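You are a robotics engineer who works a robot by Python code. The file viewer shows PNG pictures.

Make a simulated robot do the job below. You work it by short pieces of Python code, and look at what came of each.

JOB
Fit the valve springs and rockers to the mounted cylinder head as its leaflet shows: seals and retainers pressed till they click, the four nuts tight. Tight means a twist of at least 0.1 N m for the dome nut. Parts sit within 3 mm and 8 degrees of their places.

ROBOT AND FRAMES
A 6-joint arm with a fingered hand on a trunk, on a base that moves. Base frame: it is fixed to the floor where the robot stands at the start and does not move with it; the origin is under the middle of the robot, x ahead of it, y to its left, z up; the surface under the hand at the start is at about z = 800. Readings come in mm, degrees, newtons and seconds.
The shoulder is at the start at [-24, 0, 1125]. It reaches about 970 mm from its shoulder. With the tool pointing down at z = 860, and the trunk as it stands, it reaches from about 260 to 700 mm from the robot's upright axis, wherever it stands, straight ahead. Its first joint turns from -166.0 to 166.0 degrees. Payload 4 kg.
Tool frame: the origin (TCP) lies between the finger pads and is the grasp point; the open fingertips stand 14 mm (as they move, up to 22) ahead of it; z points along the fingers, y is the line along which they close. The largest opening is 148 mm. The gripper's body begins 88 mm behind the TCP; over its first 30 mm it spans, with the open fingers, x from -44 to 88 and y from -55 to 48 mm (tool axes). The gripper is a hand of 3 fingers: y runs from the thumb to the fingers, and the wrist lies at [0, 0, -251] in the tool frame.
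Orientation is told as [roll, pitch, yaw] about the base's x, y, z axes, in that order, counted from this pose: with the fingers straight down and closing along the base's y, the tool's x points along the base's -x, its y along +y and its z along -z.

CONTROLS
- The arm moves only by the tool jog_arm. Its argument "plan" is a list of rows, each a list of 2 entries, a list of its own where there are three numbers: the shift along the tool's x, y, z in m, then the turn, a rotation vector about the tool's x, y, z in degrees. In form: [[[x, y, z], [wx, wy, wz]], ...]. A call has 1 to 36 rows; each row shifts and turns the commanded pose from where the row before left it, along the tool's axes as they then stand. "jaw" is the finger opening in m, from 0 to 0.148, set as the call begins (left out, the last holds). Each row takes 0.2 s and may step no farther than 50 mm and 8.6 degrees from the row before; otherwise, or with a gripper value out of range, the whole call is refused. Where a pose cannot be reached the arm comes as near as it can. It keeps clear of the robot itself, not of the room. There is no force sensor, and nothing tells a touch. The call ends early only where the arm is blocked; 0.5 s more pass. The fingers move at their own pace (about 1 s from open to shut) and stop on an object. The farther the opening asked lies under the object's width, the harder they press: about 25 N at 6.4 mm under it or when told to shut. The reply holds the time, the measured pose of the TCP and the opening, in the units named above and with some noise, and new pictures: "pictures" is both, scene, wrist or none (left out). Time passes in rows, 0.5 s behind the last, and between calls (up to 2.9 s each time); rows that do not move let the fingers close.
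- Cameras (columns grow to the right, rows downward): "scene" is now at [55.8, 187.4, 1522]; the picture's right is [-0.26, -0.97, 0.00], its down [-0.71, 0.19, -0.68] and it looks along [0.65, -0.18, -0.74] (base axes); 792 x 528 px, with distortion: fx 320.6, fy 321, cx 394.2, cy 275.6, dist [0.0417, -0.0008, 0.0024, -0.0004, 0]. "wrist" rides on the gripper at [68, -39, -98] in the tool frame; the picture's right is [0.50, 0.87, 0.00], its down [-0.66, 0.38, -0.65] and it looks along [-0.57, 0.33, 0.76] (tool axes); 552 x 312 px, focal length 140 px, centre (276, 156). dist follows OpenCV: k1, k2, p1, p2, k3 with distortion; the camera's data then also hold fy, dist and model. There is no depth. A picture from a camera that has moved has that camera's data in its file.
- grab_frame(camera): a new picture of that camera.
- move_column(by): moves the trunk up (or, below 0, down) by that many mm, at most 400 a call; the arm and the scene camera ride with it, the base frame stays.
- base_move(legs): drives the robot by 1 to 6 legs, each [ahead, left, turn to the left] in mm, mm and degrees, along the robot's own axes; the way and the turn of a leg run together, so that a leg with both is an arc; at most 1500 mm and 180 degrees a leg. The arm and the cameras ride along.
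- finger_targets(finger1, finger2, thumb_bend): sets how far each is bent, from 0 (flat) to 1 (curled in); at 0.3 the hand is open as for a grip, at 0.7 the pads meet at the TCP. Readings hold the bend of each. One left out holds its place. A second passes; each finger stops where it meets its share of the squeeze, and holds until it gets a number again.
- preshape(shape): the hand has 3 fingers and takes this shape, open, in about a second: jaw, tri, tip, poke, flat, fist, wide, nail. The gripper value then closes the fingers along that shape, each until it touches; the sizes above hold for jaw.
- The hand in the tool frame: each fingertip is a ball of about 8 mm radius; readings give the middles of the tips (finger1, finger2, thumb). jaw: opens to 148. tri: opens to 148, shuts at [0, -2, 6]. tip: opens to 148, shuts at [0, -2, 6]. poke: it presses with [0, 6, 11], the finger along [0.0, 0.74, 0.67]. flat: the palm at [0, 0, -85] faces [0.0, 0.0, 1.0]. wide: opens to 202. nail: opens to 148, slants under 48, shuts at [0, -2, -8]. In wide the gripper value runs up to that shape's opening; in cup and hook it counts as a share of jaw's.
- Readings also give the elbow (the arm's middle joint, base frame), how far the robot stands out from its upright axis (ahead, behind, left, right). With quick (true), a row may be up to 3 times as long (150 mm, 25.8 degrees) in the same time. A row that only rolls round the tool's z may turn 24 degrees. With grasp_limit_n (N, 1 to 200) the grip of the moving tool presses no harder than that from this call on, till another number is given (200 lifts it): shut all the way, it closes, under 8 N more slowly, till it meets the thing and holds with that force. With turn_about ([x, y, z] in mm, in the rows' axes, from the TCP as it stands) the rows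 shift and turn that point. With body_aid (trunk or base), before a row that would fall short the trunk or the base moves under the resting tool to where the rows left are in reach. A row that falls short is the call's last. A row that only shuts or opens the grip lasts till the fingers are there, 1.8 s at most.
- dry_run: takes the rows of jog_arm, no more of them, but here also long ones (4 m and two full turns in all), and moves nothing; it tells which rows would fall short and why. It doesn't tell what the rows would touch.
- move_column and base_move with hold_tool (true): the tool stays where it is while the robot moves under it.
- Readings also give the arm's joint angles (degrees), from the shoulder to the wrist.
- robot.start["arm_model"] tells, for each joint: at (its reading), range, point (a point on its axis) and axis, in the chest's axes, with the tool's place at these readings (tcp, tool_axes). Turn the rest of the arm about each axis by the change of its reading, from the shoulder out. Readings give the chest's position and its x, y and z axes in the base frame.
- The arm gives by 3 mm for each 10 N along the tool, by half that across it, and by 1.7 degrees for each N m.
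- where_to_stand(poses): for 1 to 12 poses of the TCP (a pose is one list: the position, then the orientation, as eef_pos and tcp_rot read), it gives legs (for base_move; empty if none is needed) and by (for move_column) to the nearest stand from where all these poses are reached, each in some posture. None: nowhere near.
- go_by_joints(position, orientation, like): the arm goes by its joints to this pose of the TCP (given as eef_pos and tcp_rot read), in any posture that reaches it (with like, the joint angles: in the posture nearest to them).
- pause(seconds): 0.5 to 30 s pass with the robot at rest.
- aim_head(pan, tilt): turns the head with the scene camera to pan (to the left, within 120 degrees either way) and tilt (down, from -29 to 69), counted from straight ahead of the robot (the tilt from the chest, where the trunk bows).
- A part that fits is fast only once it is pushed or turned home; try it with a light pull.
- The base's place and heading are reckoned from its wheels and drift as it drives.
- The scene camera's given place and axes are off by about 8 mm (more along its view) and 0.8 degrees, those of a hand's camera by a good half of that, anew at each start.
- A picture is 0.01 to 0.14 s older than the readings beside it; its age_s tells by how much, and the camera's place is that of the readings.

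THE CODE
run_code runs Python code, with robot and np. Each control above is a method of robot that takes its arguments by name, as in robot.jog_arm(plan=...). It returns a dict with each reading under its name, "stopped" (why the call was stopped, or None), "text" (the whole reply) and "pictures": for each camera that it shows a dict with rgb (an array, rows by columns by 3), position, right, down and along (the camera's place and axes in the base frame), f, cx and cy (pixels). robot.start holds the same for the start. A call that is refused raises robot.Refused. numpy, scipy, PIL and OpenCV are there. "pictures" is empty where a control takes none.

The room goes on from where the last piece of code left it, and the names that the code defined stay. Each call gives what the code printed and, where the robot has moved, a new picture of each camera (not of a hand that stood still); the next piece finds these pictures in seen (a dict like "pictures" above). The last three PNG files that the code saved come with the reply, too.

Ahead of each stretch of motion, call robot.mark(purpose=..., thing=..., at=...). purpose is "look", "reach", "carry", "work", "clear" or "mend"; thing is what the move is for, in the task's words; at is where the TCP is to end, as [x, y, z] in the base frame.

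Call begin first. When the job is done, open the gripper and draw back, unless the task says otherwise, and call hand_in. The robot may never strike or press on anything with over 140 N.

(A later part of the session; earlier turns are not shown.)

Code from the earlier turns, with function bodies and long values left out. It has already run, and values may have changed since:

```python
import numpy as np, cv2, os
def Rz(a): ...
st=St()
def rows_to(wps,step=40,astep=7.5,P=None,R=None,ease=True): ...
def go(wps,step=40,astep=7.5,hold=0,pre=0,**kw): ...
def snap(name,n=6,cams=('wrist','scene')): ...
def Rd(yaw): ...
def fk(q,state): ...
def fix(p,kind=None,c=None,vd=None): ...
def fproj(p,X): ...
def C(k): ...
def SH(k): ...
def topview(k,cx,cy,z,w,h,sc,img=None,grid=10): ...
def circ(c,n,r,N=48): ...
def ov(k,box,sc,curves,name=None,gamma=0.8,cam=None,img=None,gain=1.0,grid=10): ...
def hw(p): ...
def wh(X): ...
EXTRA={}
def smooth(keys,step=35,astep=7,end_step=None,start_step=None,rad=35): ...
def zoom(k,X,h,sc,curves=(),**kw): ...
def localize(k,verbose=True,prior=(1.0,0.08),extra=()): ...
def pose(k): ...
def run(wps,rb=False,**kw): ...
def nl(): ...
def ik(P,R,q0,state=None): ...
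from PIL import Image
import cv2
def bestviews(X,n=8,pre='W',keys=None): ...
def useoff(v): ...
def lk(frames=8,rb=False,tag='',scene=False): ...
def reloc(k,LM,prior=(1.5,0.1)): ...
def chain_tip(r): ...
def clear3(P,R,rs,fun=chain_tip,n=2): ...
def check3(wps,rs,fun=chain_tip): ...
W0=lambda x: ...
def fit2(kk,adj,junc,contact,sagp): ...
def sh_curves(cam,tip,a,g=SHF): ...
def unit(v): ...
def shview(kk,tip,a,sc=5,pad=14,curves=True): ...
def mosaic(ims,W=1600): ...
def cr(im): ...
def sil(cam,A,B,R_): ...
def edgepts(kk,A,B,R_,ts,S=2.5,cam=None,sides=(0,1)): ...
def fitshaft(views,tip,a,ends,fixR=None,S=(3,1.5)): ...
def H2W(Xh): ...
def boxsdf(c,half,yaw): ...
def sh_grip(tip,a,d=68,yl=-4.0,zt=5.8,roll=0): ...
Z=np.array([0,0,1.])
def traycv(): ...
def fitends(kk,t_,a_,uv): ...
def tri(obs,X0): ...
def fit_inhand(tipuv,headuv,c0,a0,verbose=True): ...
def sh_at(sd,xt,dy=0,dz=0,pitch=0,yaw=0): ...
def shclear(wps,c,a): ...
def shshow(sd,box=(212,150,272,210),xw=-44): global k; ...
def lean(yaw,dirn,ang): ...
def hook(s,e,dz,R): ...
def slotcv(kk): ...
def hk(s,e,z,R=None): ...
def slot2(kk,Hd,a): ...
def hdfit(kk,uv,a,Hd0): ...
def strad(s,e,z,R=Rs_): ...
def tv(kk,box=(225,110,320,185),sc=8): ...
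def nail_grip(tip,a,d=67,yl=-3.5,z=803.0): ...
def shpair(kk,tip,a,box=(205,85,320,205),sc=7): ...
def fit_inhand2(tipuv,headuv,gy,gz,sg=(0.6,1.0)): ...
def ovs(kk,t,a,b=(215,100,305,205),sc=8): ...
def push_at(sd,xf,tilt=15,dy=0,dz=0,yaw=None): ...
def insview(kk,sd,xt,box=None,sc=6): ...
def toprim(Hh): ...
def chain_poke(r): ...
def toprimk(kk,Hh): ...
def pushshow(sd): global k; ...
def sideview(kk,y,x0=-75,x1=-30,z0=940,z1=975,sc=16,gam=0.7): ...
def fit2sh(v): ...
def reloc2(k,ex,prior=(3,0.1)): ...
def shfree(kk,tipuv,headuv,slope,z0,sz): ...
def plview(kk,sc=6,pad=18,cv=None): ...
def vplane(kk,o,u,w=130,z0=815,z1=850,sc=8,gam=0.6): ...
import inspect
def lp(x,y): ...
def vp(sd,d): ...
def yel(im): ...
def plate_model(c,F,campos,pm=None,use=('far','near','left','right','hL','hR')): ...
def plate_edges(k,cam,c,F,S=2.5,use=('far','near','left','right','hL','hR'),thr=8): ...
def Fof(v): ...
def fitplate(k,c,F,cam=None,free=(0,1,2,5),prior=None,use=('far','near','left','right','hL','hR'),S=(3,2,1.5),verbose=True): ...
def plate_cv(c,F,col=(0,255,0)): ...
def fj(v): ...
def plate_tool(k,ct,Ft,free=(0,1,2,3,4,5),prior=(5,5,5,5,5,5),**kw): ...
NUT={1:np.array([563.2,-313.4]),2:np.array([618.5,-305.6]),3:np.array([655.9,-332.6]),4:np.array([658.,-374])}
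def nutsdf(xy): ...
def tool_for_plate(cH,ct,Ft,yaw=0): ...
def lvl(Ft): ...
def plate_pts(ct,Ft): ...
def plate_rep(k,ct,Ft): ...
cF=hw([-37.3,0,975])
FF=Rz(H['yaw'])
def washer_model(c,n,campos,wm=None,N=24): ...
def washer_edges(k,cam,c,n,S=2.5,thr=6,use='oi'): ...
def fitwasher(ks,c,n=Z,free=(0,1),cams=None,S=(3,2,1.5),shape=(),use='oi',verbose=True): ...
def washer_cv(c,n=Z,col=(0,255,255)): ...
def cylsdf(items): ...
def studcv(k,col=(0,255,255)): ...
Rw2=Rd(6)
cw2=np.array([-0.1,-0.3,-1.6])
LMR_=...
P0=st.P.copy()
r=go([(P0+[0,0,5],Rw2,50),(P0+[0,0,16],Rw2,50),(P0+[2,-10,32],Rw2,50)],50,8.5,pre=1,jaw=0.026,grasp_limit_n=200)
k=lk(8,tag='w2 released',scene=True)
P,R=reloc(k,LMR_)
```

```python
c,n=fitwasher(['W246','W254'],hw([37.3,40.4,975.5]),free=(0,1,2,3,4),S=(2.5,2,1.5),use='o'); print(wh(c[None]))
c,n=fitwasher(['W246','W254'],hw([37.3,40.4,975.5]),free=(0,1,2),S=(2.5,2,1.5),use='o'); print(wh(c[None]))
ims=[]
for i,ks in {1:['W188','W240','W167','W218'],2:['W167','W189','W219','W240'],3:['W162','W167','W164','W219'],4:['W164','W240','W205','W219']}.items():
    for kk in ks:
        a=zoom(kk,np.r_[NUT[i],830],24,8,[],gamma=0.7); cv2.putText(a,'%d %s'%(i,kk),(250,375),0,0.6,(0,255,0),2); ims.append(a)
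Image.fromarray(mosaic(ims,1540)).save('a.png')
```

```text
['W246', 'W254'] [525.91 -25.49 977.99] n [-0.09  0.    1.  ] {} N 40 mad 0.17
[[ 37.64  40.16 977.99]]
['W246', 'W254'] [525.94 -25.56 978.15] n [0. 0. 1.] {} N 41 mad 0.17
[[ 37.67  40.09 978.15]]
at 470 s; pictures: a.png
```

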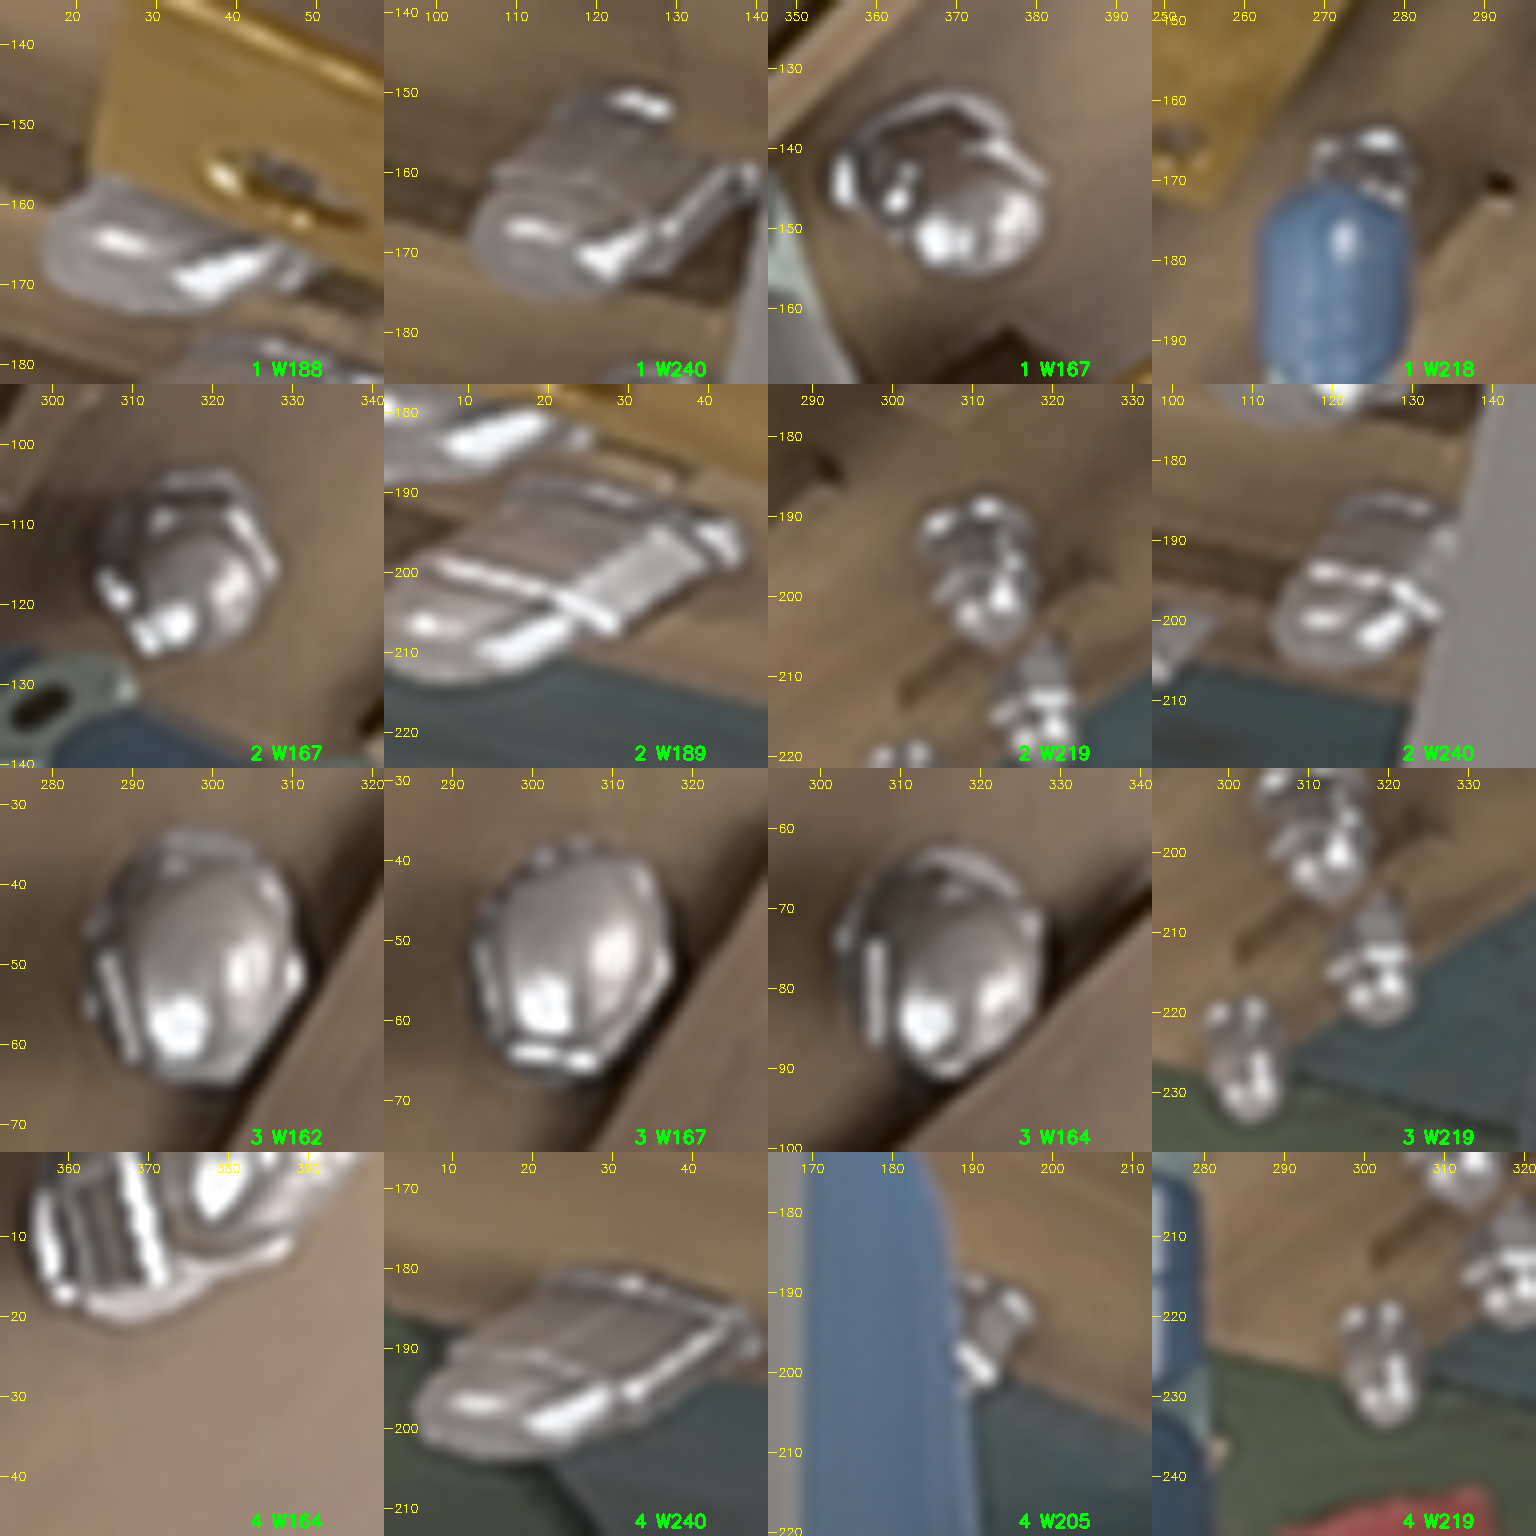

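```python
def virt(k,X,half=15,sc=12,curves=(),gam=0.7,lab=True):
    p=C(k); X=np.array(X,float); d=unit(X-p['position']); rt=unit(np.cross(d,Z)); upv=np.cross(rt,d)
    s=(np.arange(int(2*half*sc))+.5)/sc-half; G_=X+s[None,:,None]*rt-s[:,None,None]*upv
    uv=fproj(p,G_.reshape(-1,3)).astype(np.float32).reshape(len(s),len(s),2)
    im=cv2.remap(SH(k).astype(np.float32),uv[...,0],uv[...,1],cv2.INTER_CUBIC); im=np.ascontiguousarray((np.clip(im/255,0,1)**gam*255).astype(np.uint8)); D=np.linalg.norm(X-p['position'])
    for cu in curves:
        col=(255,0,255)
        if isinstance(cu,tuple): cu,col=cu
        q=np.atleast_2d(np.array(cu,float))-p['position']; q=q*(D/(q@d))[:,None]; q=np.c_[(q@rt+half)*sc,(half-q@upv)*sc]
        cv2.polylines(im,[np.round(q*16).astype(np.int32)],False,col,1,cv2.LINE_AA,4)
    if lab: cv2.putText(im,'%s el%.0f az%.0f'%(k,np.degrees(np.arcsin(-d[2])),np.degrees(np.arctan2(-d[1],-d[0]))),(3,14),0,0.45,(0,255,0),1)
    return im
NM=dict(rf=8.0,hf=1.8,af=13.0,hh=11.5,rd=6.0,H=19.5)
def nut_cv(base,yaw=0,n=Z,col=(0,255,255),campos=None,F=None):
    base=np.array(base,float); F=Rz(yaw) if F is None else F; n=F[:,2]; rc=NM['af']/2/np.cos(np.pi/6); out=[circ(base,n,NM['rf']),circ(base+NM['hf']*n,n,NM['rf'])]
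    hx=np.array([[rc*np.cos(a),rc*np.sin(a),0] for a in np.radians(np.arange(7)*60+30)])@F.T
    out.append(base+hx+NM['hh']*n)
    for h in hx[:6]: out.append(np.array([base+h+NM['hf']*n,base+h+NM['hh']*n]))
    if campos is not None:
        cc=base+(NM['H']-NM['rd'])*n; out.append(circ(cc,cc-campos,NM['rd']))
    return [(x,col) for x in out]
VIEWS={1:['W240','W167','W217','W254'],2:['W167','W189','W219','W240'],3:['W162','W167','W164','W219'],4:['W239','W240','W254','W219']}
ims=[]
for i,ks in VIEWS.items():
    for kk in ks: ims.append(virt(kk,np.r_[NUT[i],831],16,12,nut_cv(np.r_[NUT[i],821.2],0,campos=C(kk)['position'])))
Image.fromarray(mosaic(ims,1540)).save('a.png')
ims=[virt(kk,hw([37.3,sy*40.4,975]),16,12,cv) for kk,sy in(('W246',1),('W254',1),('W254',-1),('S254',1)) for cv in ([],washer_cv(hw([37.3,sy*40.4,975]),Z,(0,255,0))+[(circ(hw([37.3,sy*40.4,982.5]),Z,3.1),(0,255,255))])]
Image.fromarray(mosaic(ims,1540)).save('b.png')
```

```text
at 470 s; pictures: a.png, b.png
```

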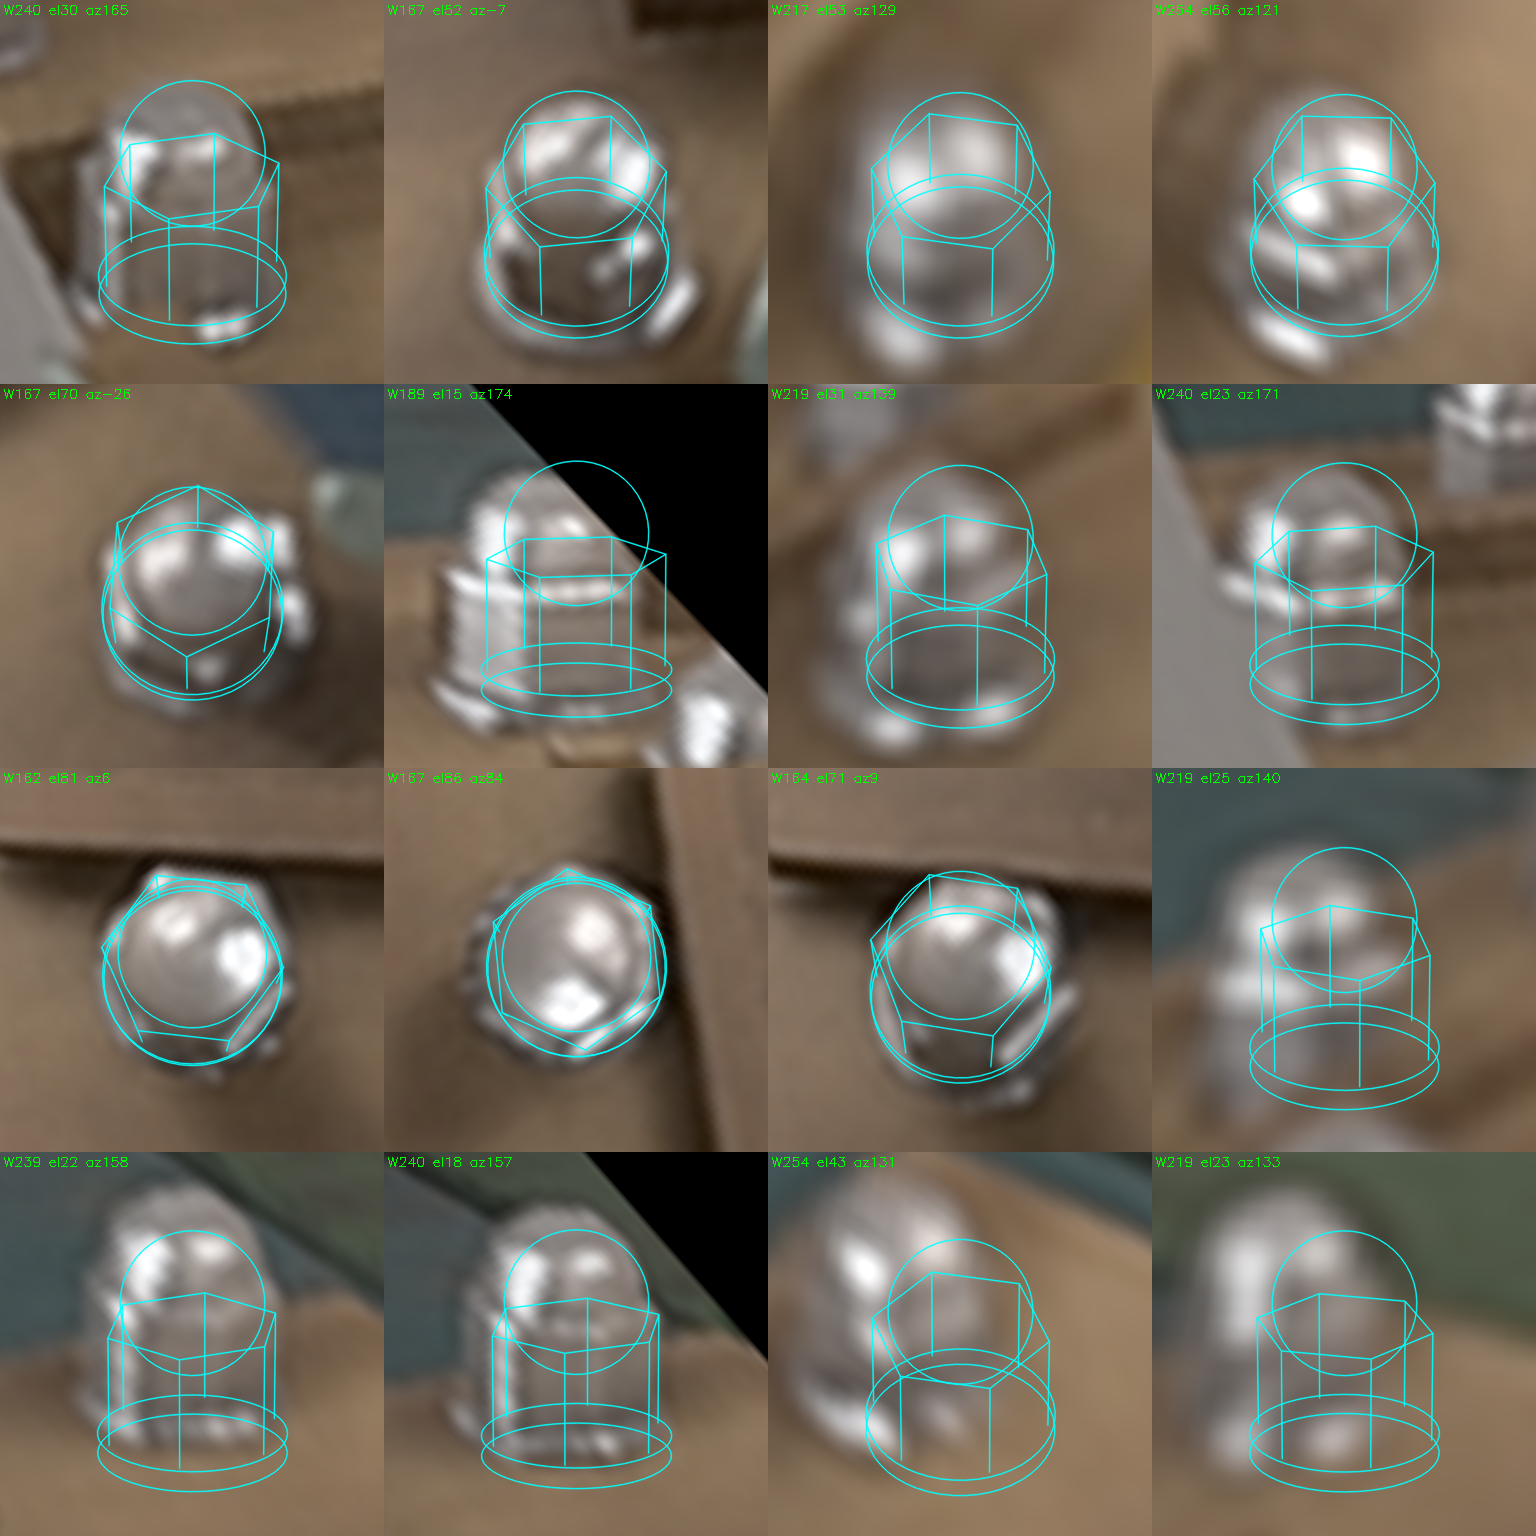

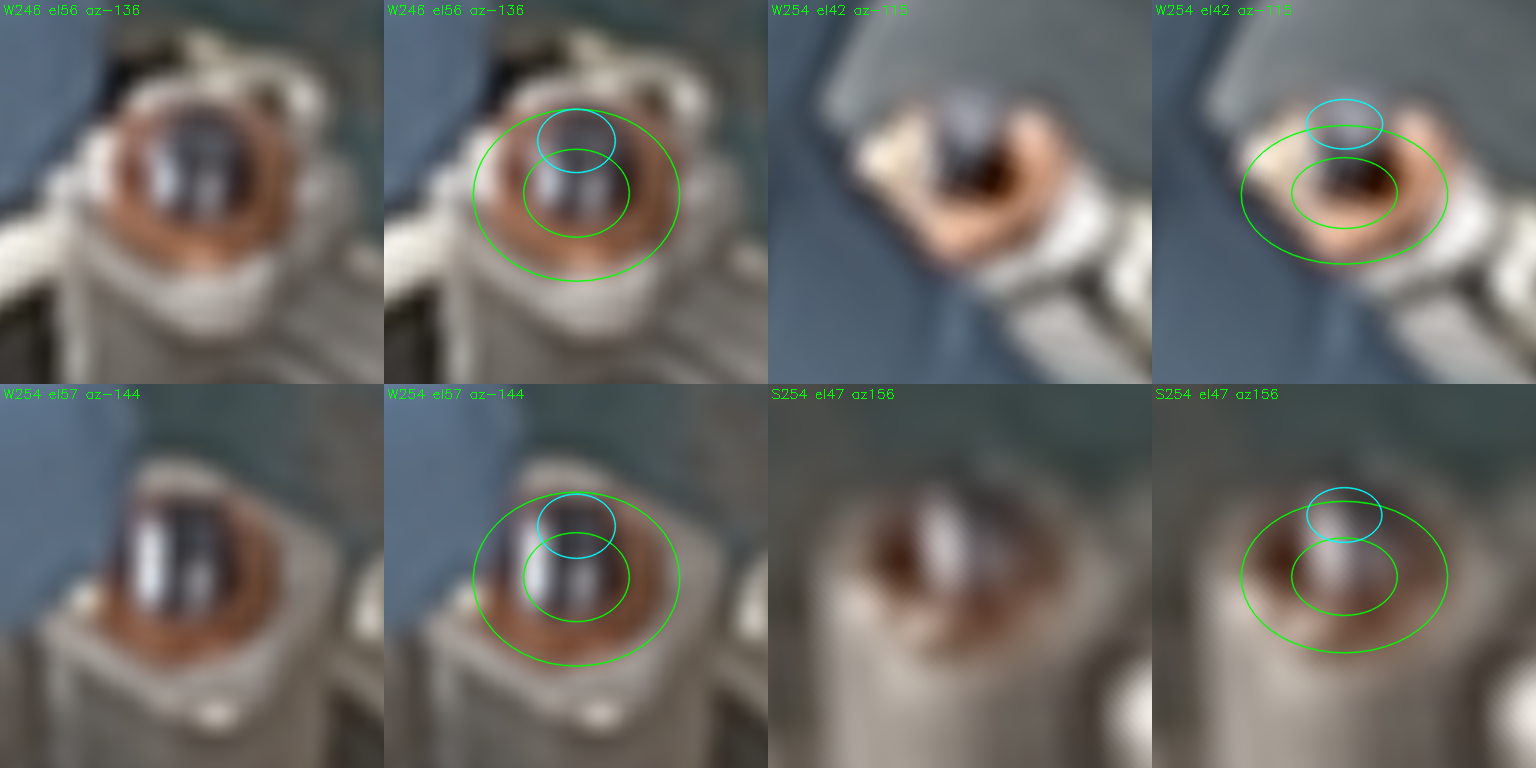

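```python
NM.update(rf=9.0,hf=2.0,af=14.0,hh=10.3,rd=6.3,H=18.6)
NUT={1:np.array([563.2,-313.0]),2:np.array([617.5,-304.0]),3:np.array([655.9,-332.6]),4:np.array([665.,-372.5])}
poses=[[*NUT[i],836,0,0,20] for i in NUT]+[[*hw([sx*37.3,sy*40.4,990]),0,0,0] for sx in(-1,1) for sy in(-1,1)]
print(robot.where_to_stand(poses=[list(map(float,p)) for p in poses])['text'])
for i in NUT:
    rows,_=rows_to([(np.r_[NUT[i],900],Rd(20),50),(np.r_[NUT[i],836],Rd(20),50)],50,8.5)
    print(i,robot.dry_run(plan=rows)['text'])
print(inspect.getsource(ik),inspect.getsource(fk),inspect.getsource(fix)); print(robot.start['arm_model'])
```

```text
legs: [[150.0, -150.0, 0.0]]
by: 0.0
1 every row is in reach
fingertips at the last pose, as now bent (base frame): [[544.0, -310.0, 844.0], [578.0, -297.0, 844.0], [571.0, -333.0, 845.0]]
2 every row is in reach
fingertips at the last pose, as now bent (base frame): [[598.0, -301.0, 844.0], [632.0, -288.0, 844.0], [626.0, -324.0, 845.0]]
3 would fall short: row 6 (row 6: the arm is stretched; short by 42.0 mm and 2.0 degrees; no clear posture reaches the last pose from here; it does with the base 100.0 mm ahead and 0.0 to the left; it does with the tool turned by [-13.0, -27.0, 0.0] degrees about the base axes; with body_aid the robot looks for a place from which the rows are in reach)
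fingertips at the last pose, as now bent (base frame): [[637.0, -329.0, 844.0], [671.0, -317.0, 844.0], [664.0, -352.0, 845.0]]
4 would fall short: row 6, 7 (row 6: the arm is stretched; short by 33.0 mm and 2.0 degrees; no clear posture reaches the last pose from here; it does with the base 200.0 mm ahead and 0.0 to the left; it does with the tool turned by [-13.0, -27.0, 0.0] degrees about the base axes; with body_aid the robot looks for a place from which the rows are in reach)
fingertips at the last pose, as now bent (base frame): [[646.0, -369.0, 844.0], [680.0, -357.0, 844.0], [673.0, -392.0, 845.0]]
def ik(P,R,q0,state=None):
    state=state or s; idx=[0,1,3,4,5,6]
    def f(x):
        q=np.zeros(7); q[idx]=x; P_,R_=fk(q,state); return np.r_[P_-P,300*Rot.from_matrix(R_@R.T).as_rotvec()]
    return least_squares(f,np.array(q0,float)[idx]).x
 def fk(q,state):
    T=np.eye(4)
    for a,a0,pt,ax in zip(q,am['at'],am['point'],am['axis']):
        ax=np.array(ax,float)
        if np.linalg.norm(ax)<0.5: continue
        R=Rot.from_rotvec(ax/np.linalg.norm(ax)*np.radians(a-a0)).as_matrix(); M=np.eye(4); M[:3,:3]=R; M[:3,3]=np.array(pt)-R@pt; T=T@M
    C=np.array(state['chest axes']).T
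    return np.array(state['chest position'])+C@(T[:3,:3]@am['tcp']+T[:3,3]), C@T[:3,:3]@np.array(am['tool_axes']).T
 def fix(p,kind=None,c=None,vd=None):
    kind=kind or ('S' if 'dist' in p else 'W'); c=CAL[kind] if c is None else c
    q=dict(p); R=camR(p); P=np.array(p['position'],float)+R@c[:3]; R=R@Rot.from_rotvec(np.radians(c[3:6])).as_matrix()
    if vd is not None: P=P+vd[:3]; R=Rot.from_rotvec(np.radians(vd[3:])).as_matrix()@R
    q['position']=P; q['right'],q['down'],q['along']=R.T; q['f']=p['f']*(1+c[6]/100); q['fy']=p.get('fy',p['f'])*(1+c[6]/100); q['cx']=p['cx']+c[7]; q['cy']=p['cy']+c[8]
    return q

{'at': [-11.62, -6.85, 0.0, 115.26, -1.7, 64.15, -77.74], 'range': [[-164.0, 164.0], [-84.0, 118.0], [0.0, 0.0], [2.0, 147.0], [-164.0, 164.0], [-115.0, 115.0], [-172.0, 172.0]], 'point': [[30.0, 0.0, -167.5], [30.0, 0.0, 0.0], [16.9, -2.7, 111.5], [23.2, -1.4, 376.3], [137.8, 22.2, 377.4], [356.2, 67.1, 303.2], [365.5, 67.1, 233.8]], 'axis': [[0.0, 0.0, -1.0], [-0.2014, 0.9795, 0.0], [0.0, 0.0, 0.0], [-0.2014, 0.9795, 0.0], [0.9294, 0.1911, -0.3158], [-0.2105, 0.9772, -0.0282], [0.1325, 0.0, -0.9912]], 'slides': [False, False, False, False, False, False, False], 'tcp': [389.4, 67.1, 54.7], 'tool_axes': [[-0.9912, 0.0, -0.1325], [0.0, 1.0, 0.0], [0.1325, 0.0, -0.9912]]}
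at 470 s; pictures: scene, wrist
```

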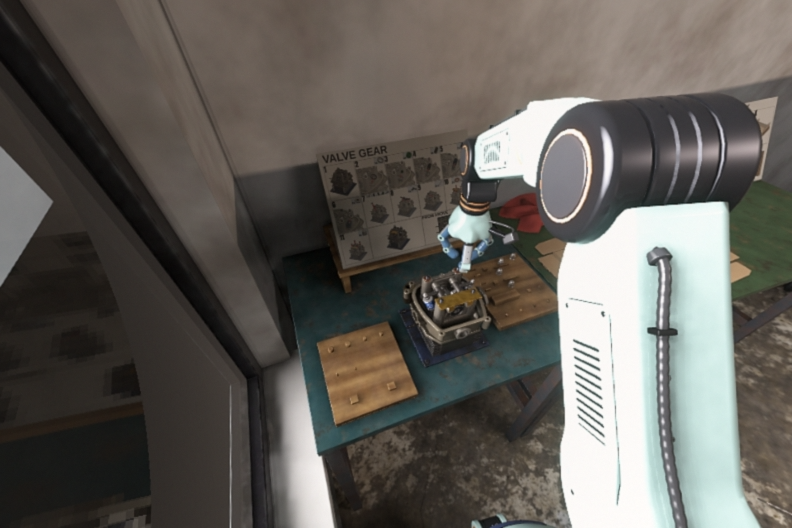

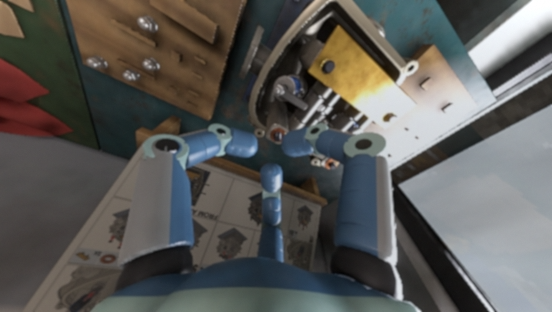

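```python
def floorv(k,cx=100,cy=-150,w=1500,h=1300,sc=0.5):
    a=topview(k,cx,cy,0,w,h,sc,grid=100); f=lambda x,y:(int((cy+w/2-y)*sc),int((cx+h/2-x)*sc))
    cv2.rectangle(a,f(280,352),f(-278,-260),(255,0,0),1); cv2.putText(a,k,(600,640),0,0.6,(0,255,0),2); return a
print(robot.start['stands out'] if 'stands out' in robot.start else None)
cands=[]
for X in ([100,-400,0],[380,0,0],[350,-330,0],[-100,-400,0]): print(X,bestviews(X,400)[::25][:12])
Image.fromarray(mosaic([floorv(kk) for kk in ['S254','W217','W238','W216']],1500)).save('a.png')
```

```text
[422.0, 278.0, 352.0, 260.0]
[100, -400, 0] [(646, 'W177', 176, 14), (668, 'W81', 117, 45), (681, 'W228', 185, 21), (703, 'W24', 123, 47), (872, 'W167', 375, 112)]
[380, 0, 0] [(650, 'W187', 316, 13), (726, 'W37', 244, 21), (799, 'W237', 269, 28), (829, 'W88', 335, 70), (837, 'W96', 336, 71), (843, 'W194', 292, 51), (851, 'W80', 226, 62), (864, 'W191', 296, 86), (1018, 'W168', 298, 134)]
[350, -330, 0] [(646, 'W189', 270, 19), (713, 'W250', 300, 35), (750, 'W218', 239, 44), (796, 'W49', 173, 87), (811, 'W118', 306, 34), (818, 'W117', 306, 34), (830, 'W162', 321, 73), (867, 'W169', 336, 96), (1030, 'W25', 249, 87)]
[-100, -400, 0] [(657, 'W202', 108, 17), (949, 'W162', 376, 103)]
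at 470 s; pictures: a.png
```

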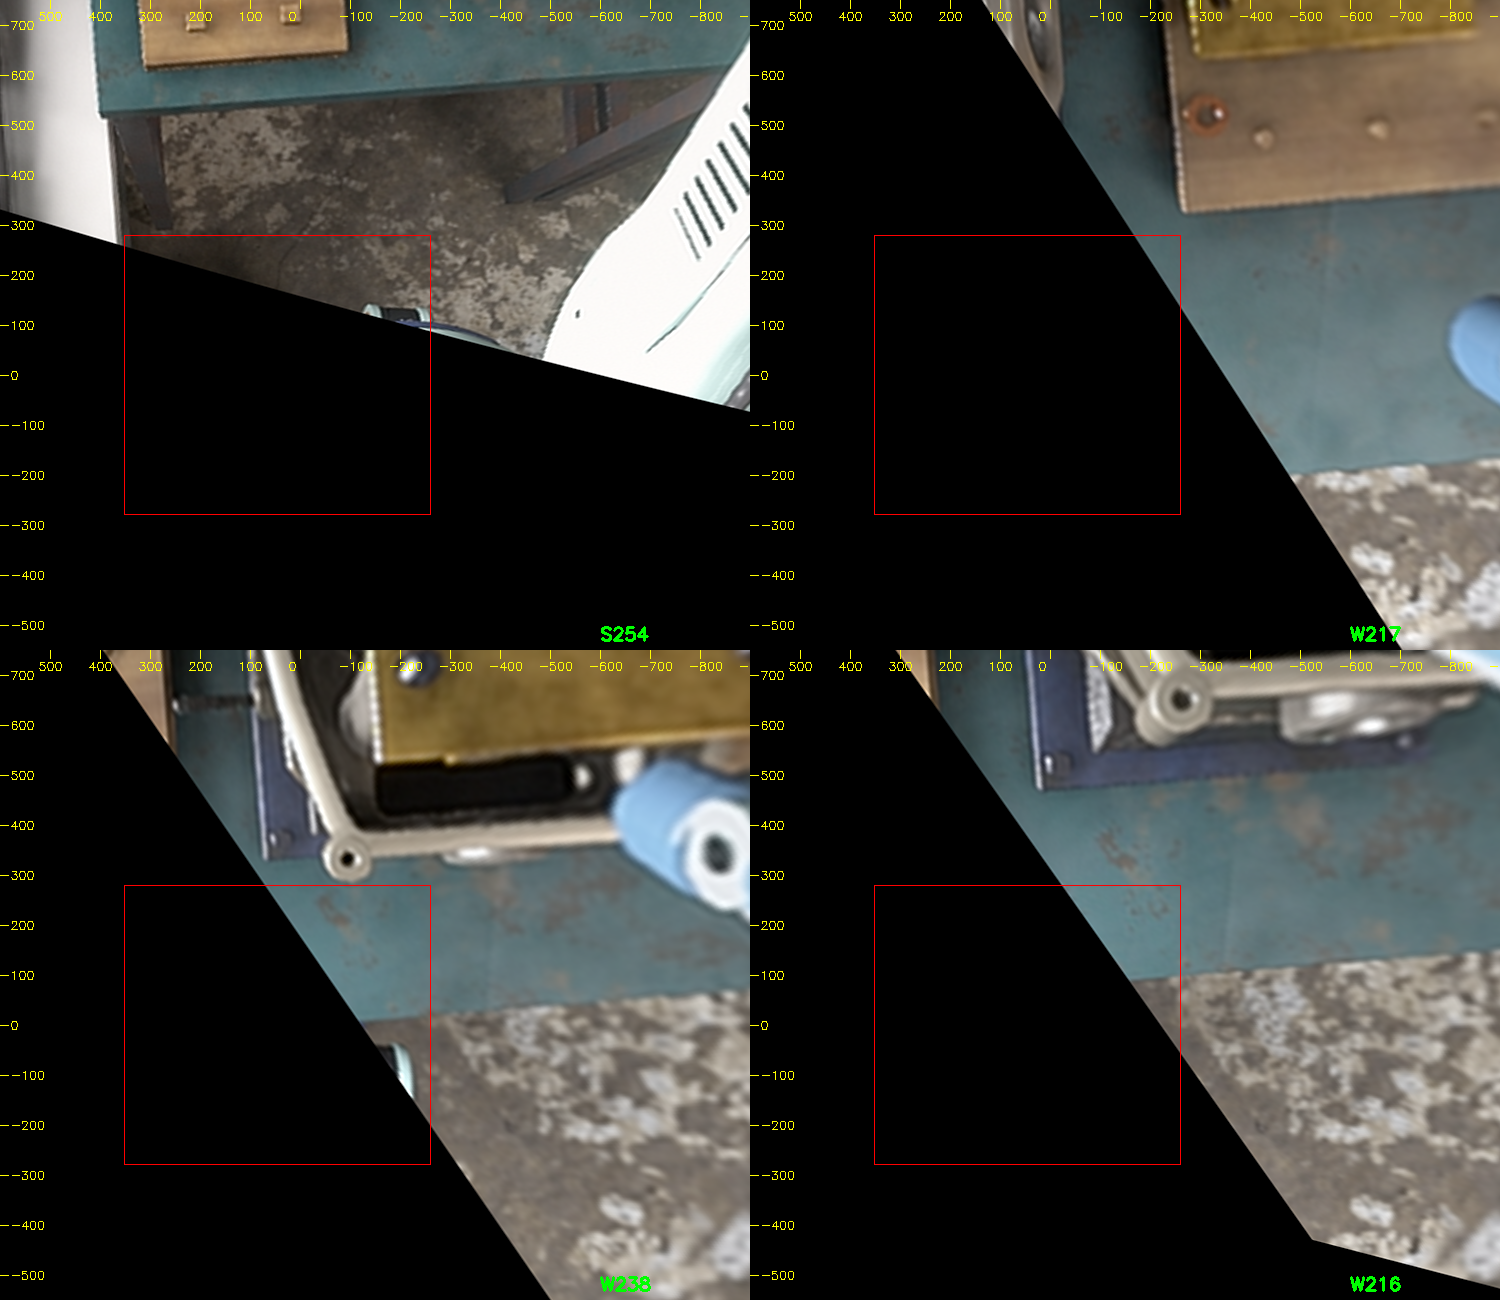

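```python
robot.mark(purpose='reach',thing='dome nut 1',at=[563.2,-313.0,836])
r0=st.last; P_before=st.Pt.copy()
r=robot.preshape(shape='tip')
r=robot.base_move(legs=[[50,-110,0]]); st.last=r; print(r['text'])
d=np.array(r['robot x, y, heading'])-np.array(r0['robot x, y, heading']); print(d)
st.P=st.P+np.r_[d[:2],0]; st.R=Rz(d[2])@st.R
snap(nl(),8,('wrist','scene')); k='W%d'%(nl()-1)
vd=localize(k,True,(5,0.5)); print(pose(k)[0],st.P,r['eef_pos'])
Image.fromarray(ov(k,(0,0,552,312),2.8,plate_cv(cF,FF)+studcv(k)+sum([nut_cv(np.r_[NUT[i],821.2],5) for i in NUT],[]),grid=50)).save('a.png')
```

```text
time_s: 472.4
eef_pos: [582.2, -221.3, 1005.5]
tcp_rot: [0.0, -0.2, 6.2]
grip_width: 147.3
shape: tip
bend: [0.3, 0.3, 0.3]
fingertips: [[71.4, 40.5, 6.1], [-70.6, 40.1, 6.7], [0.2, -82.1, 6.2]]
joint angles: [12.2, 29.0, 0.0, 84.9, 1.9, 58.5, -109.1]
elbow: [271.4, -151.4, 1403.8]
trunk travel left (down, up): [-275.0, 42.0]
robot x, y, heading: [50.0, -105.5, 0.1]
stands out: [611.0, 278.0, 351.0, 260.0]
chest position: [-4.4, -107.0, 1129.3]
chest axes: [[0.9912, 0.0015, -0.1323], [-0.0015, 1.0, 0.0003], [0.1323, -0.0001, 0.9912]]
head pan, tilt: [-15.1, 47.3]
[  50.5 -110.2    0. ]
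  loc W255 [-1.3  -0.16 -1.26  0.02 -0.08 -0.05] n {'rim': 3, 'table': 4, 'leaf': 20} med 0.23 sd [0.99 0.63 0.49]
[ 581.33 -222.43 1006.16] [ 583.11 -225.81 1006.1 ] [582.2, -221.3, 1005.5]
at 472 s; pictures: scene, wrist, a.png
```

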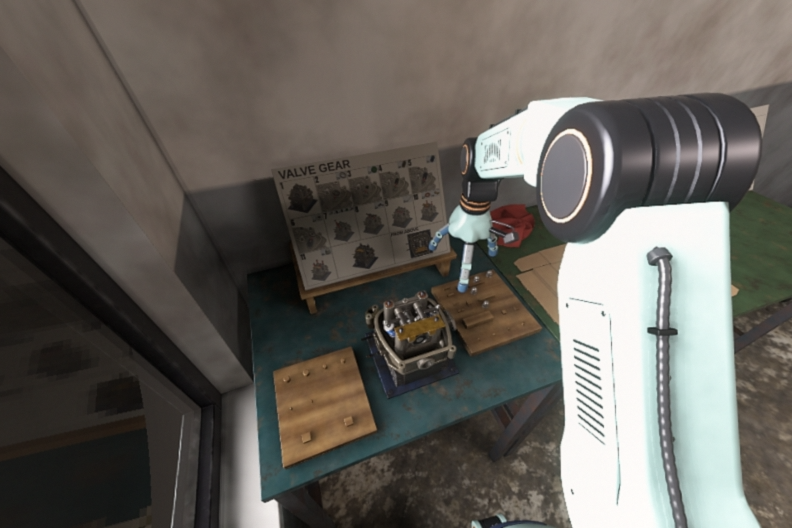

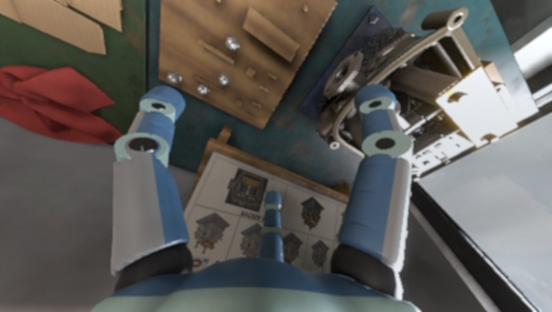

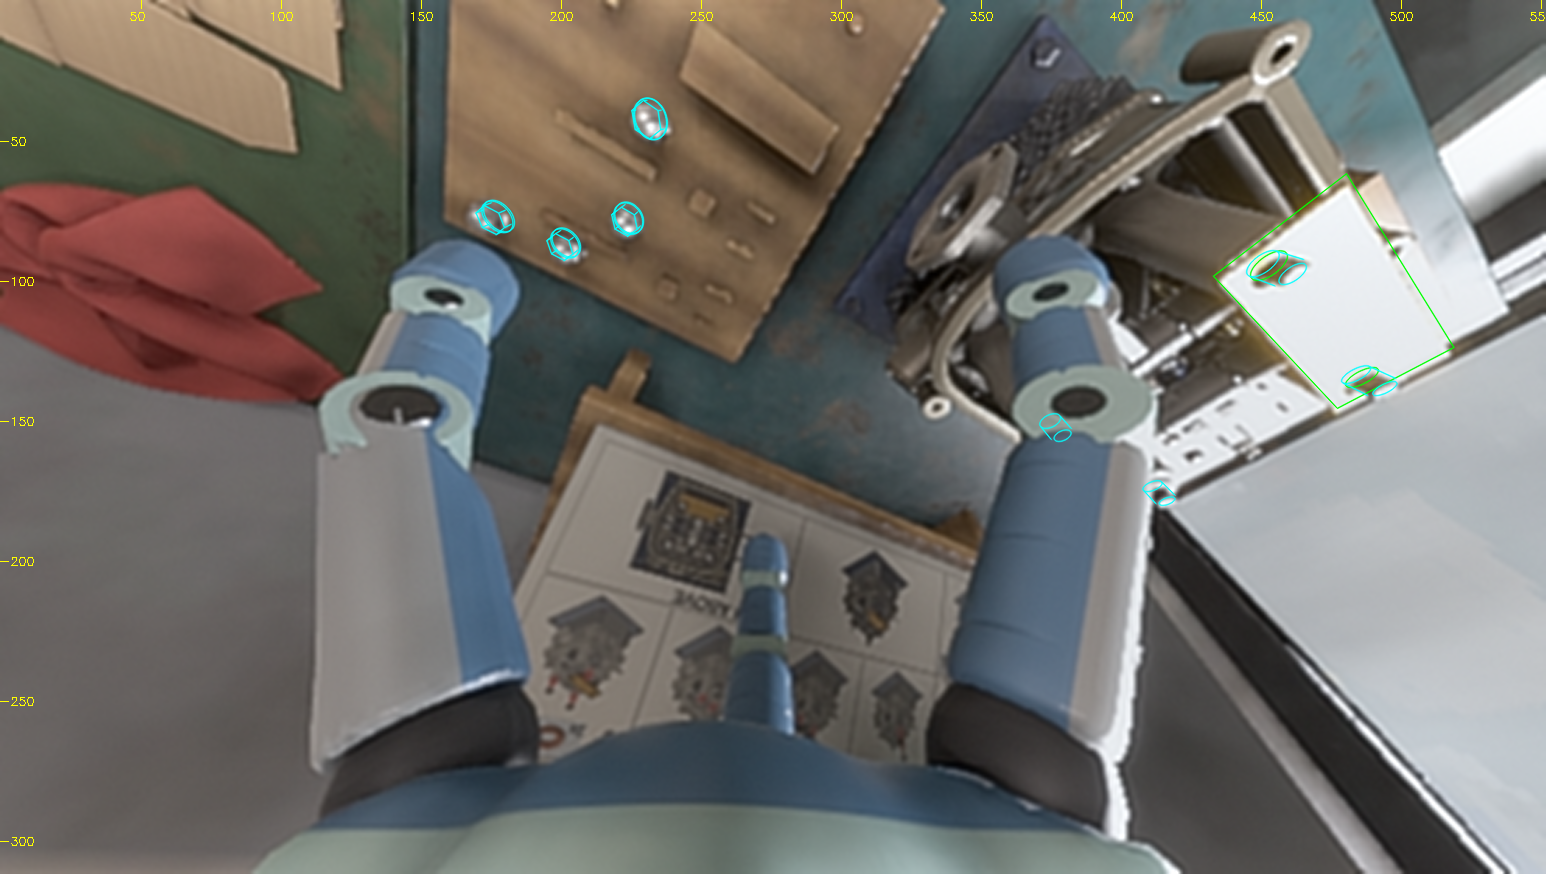

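```python
useoff([0.8,-1.5,2.5]) if False else None
print(pose('W255')[0]-(st.P-st.off))
NY={1:5,2:5,3:5,4:5}
def nutviews(i,ks,half=14,sc=13):
    return [virt(kk,np.r_[NUT[i],830],half,sc,cv) for cv_on in(1,0) for kk in ks for cv in [nut_cv(np.r_[NUT[i],821.2],NY[i],campos=C(kk)['position']) if cv_on else []]]
Image.fromarray(mosaic(nutviews(1,['W255','W167','W240','W163'])+nutviews(2,['W255','W167','W189','W162']),1460)).save('a.png')
```

```text
[ 0.42 -1.22  2.46]
at 472 s; pictures: a.png
```

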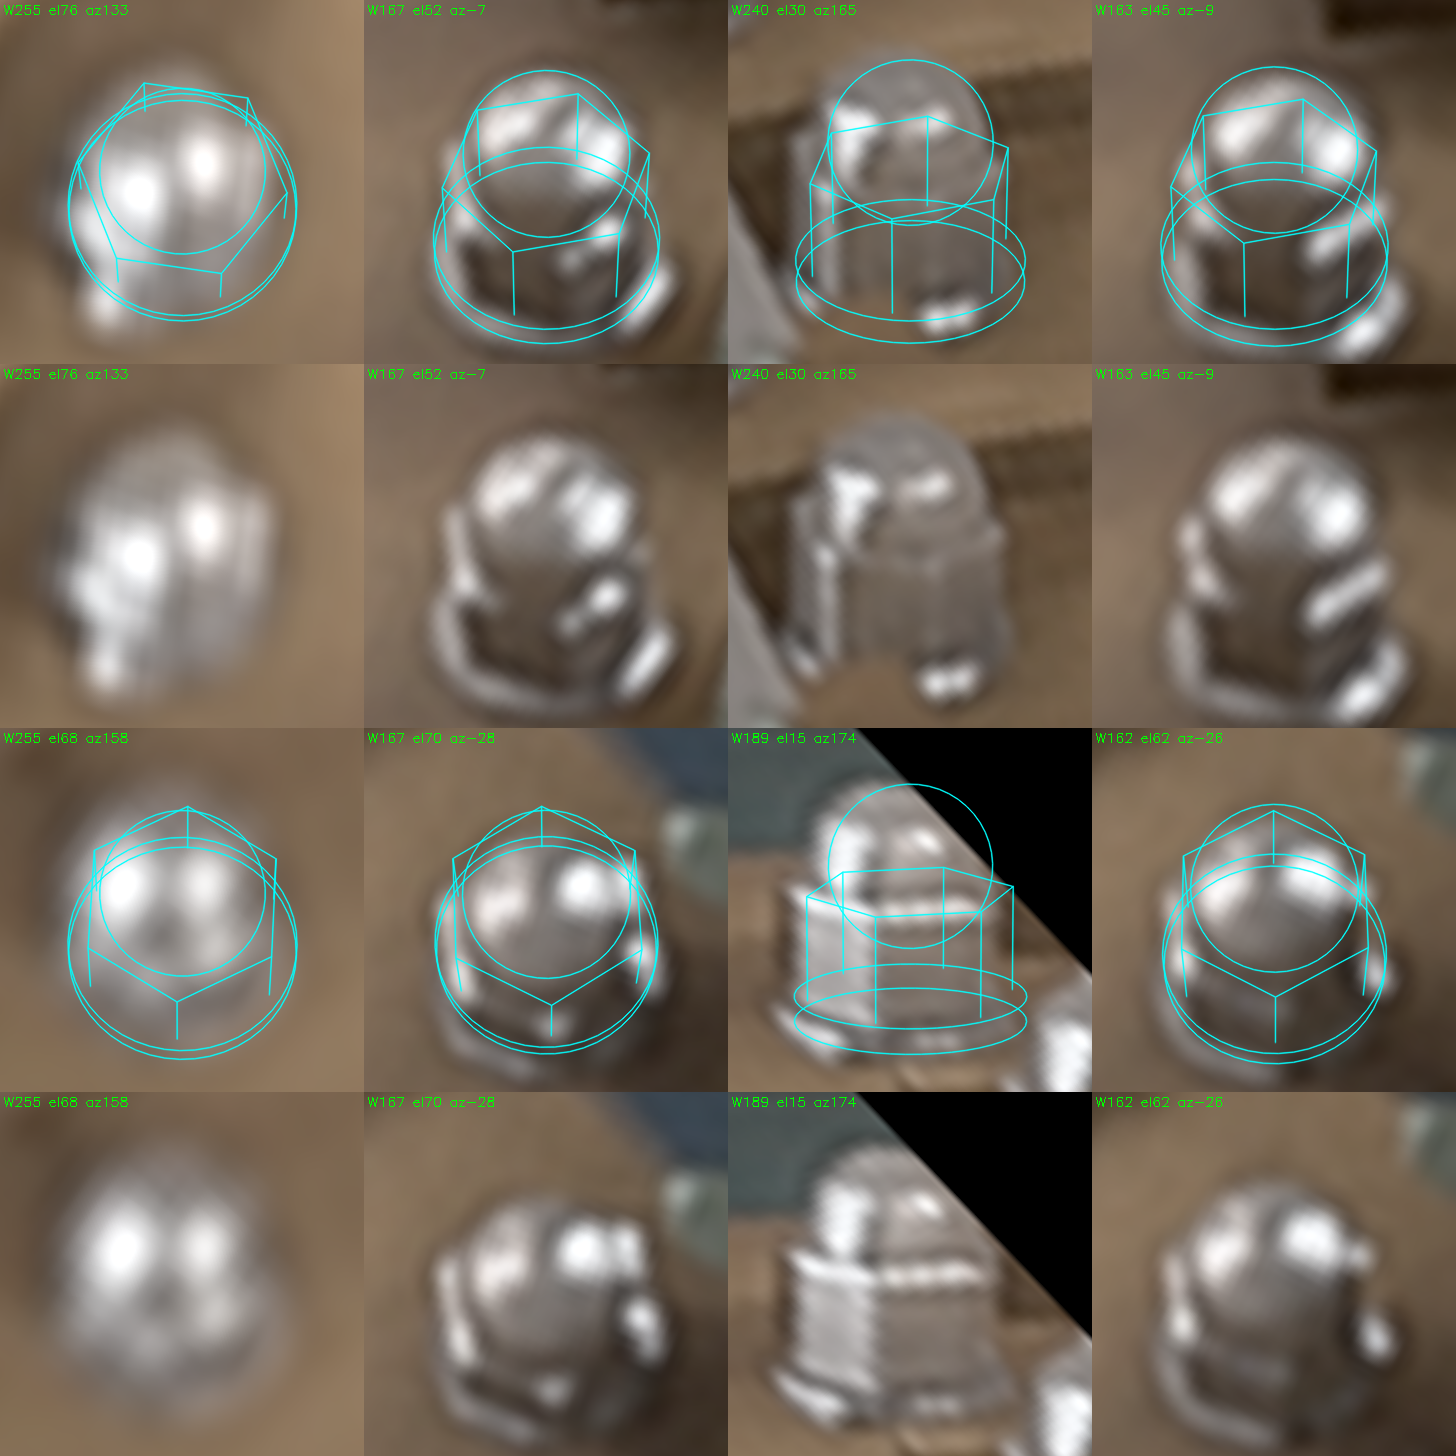

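```python
ims=[topview(kk,610,-335,825.7,130,130,5.5) for kk in ['W255','W167','W162','W164']]
Image.fromarray(mosaic(ims,1460)).save('a.png')
```

```text
at 472 s; pictures: a.png
```

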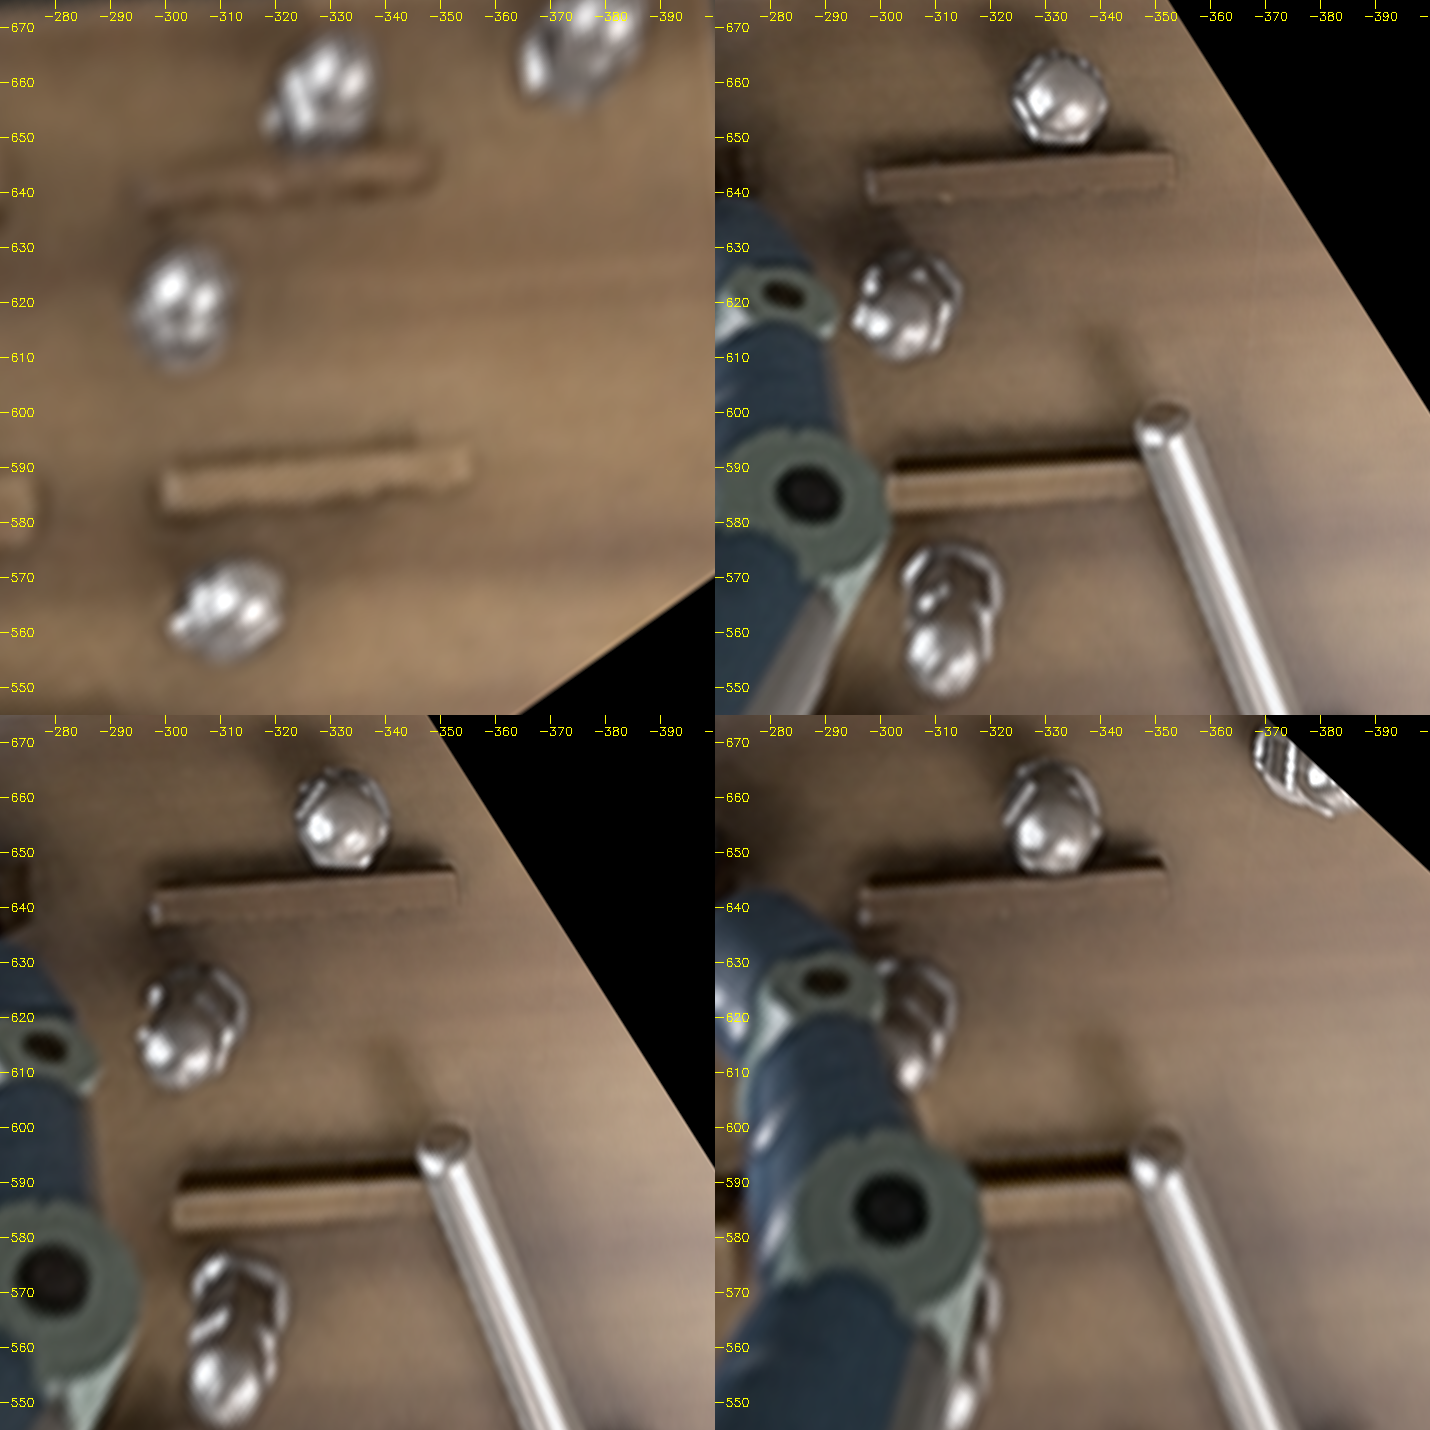

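```python
for q in ('n1','n2','n3','n4'): EXTRA.pop(q,None)
NUT={1:np.array([563.6,-312.6]),2:np.array([618.0,-303.5]),3:np.array([656.2,-332.0]),4:np.array([666.,-374.5])}; NY={1:33,2:14,3:5,4:5}
for i in (2,3,4): EXTRA['n%d'%i]=nutsdf(NUT[i])
EXTRA['s1']=boxsdf(np.array([587,-328,823.4]),np.array([3,27,2.3]),4.8); EXTRA['s2']=boxsdf(np.array([643,-325.5,823.4]),np.array([3,27.5,2.3]),4.8)
Rn=Rd(14); print(clear3(np.r_[NUT[1],838],Rn,(19,)*3,chain_tip,4))
useoff([1.0,-1.0,3.0])
A=np.r_[NUT[1],858]
wps=smooth([(A+[3,12,75],Rn),(A,Rn)],30,7,end_step=7,start_step=12,rad=60)
check3(wps[:4],(82,)*3); check3(wps[4:],(45,)*3)
run(wps,jaw=0.023,grasp_limit_n=200,hold=1)
k=lk(8,tag='over n1')
Image.fromarray(mosaic([virt(k,np.r_[NUT[1],830],18,18,nut_cv(np.r_[NUT[1],821.2],NY[1],campos=C(k)['position'])),virt(k,np.r_[NUT[1],830],18,18)])).save('a.png')
```

```text
[(-5.7, 'pblock', 'f0l2'), (0.1, 's1', 'f1l2'), (3.0, 'traybox', 'f0l2'), (18.5, 'n2', 'f1l2')]
rows 4 min clear (60.9, 'rkR', 'f0l2') at row 0
rows 5 min clear (6.2, 'pblock', 'f0l2') at row 4
t 474.8 pos [563.9, -313.0, 857.0] rot [0.0, -0.1, 14.0] w 26.7 stop None | err [ 0.3 -0.4 -1. ] aerr [ 0.02 -0.1  -0.  ] | q [21.0, 43.3, 0.0, 86.6, 3.9, 42.9, -127.6]
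  tips [[14.6, 8.2, 5.4], [-13.8, 7.8, 4.9], [0.4, -22.1, 5.6]] [0.66, 0.66, 0.62]
  loc W256 [ 0.96  1.62  0.62  0.04 -0.01 -0.03] n {'table': 1} med 0.44 sd [0.58 0.68 0.76]
  true [ 564.52 -311.12  857.78] true-cmd [ 0.92  1.48 -0.22] [-0.11 -0.16 -0.01]
  raw offset [1.92 0.48 2.78] over n1
at 475 s; pictures: scene, wrist, a.png
```

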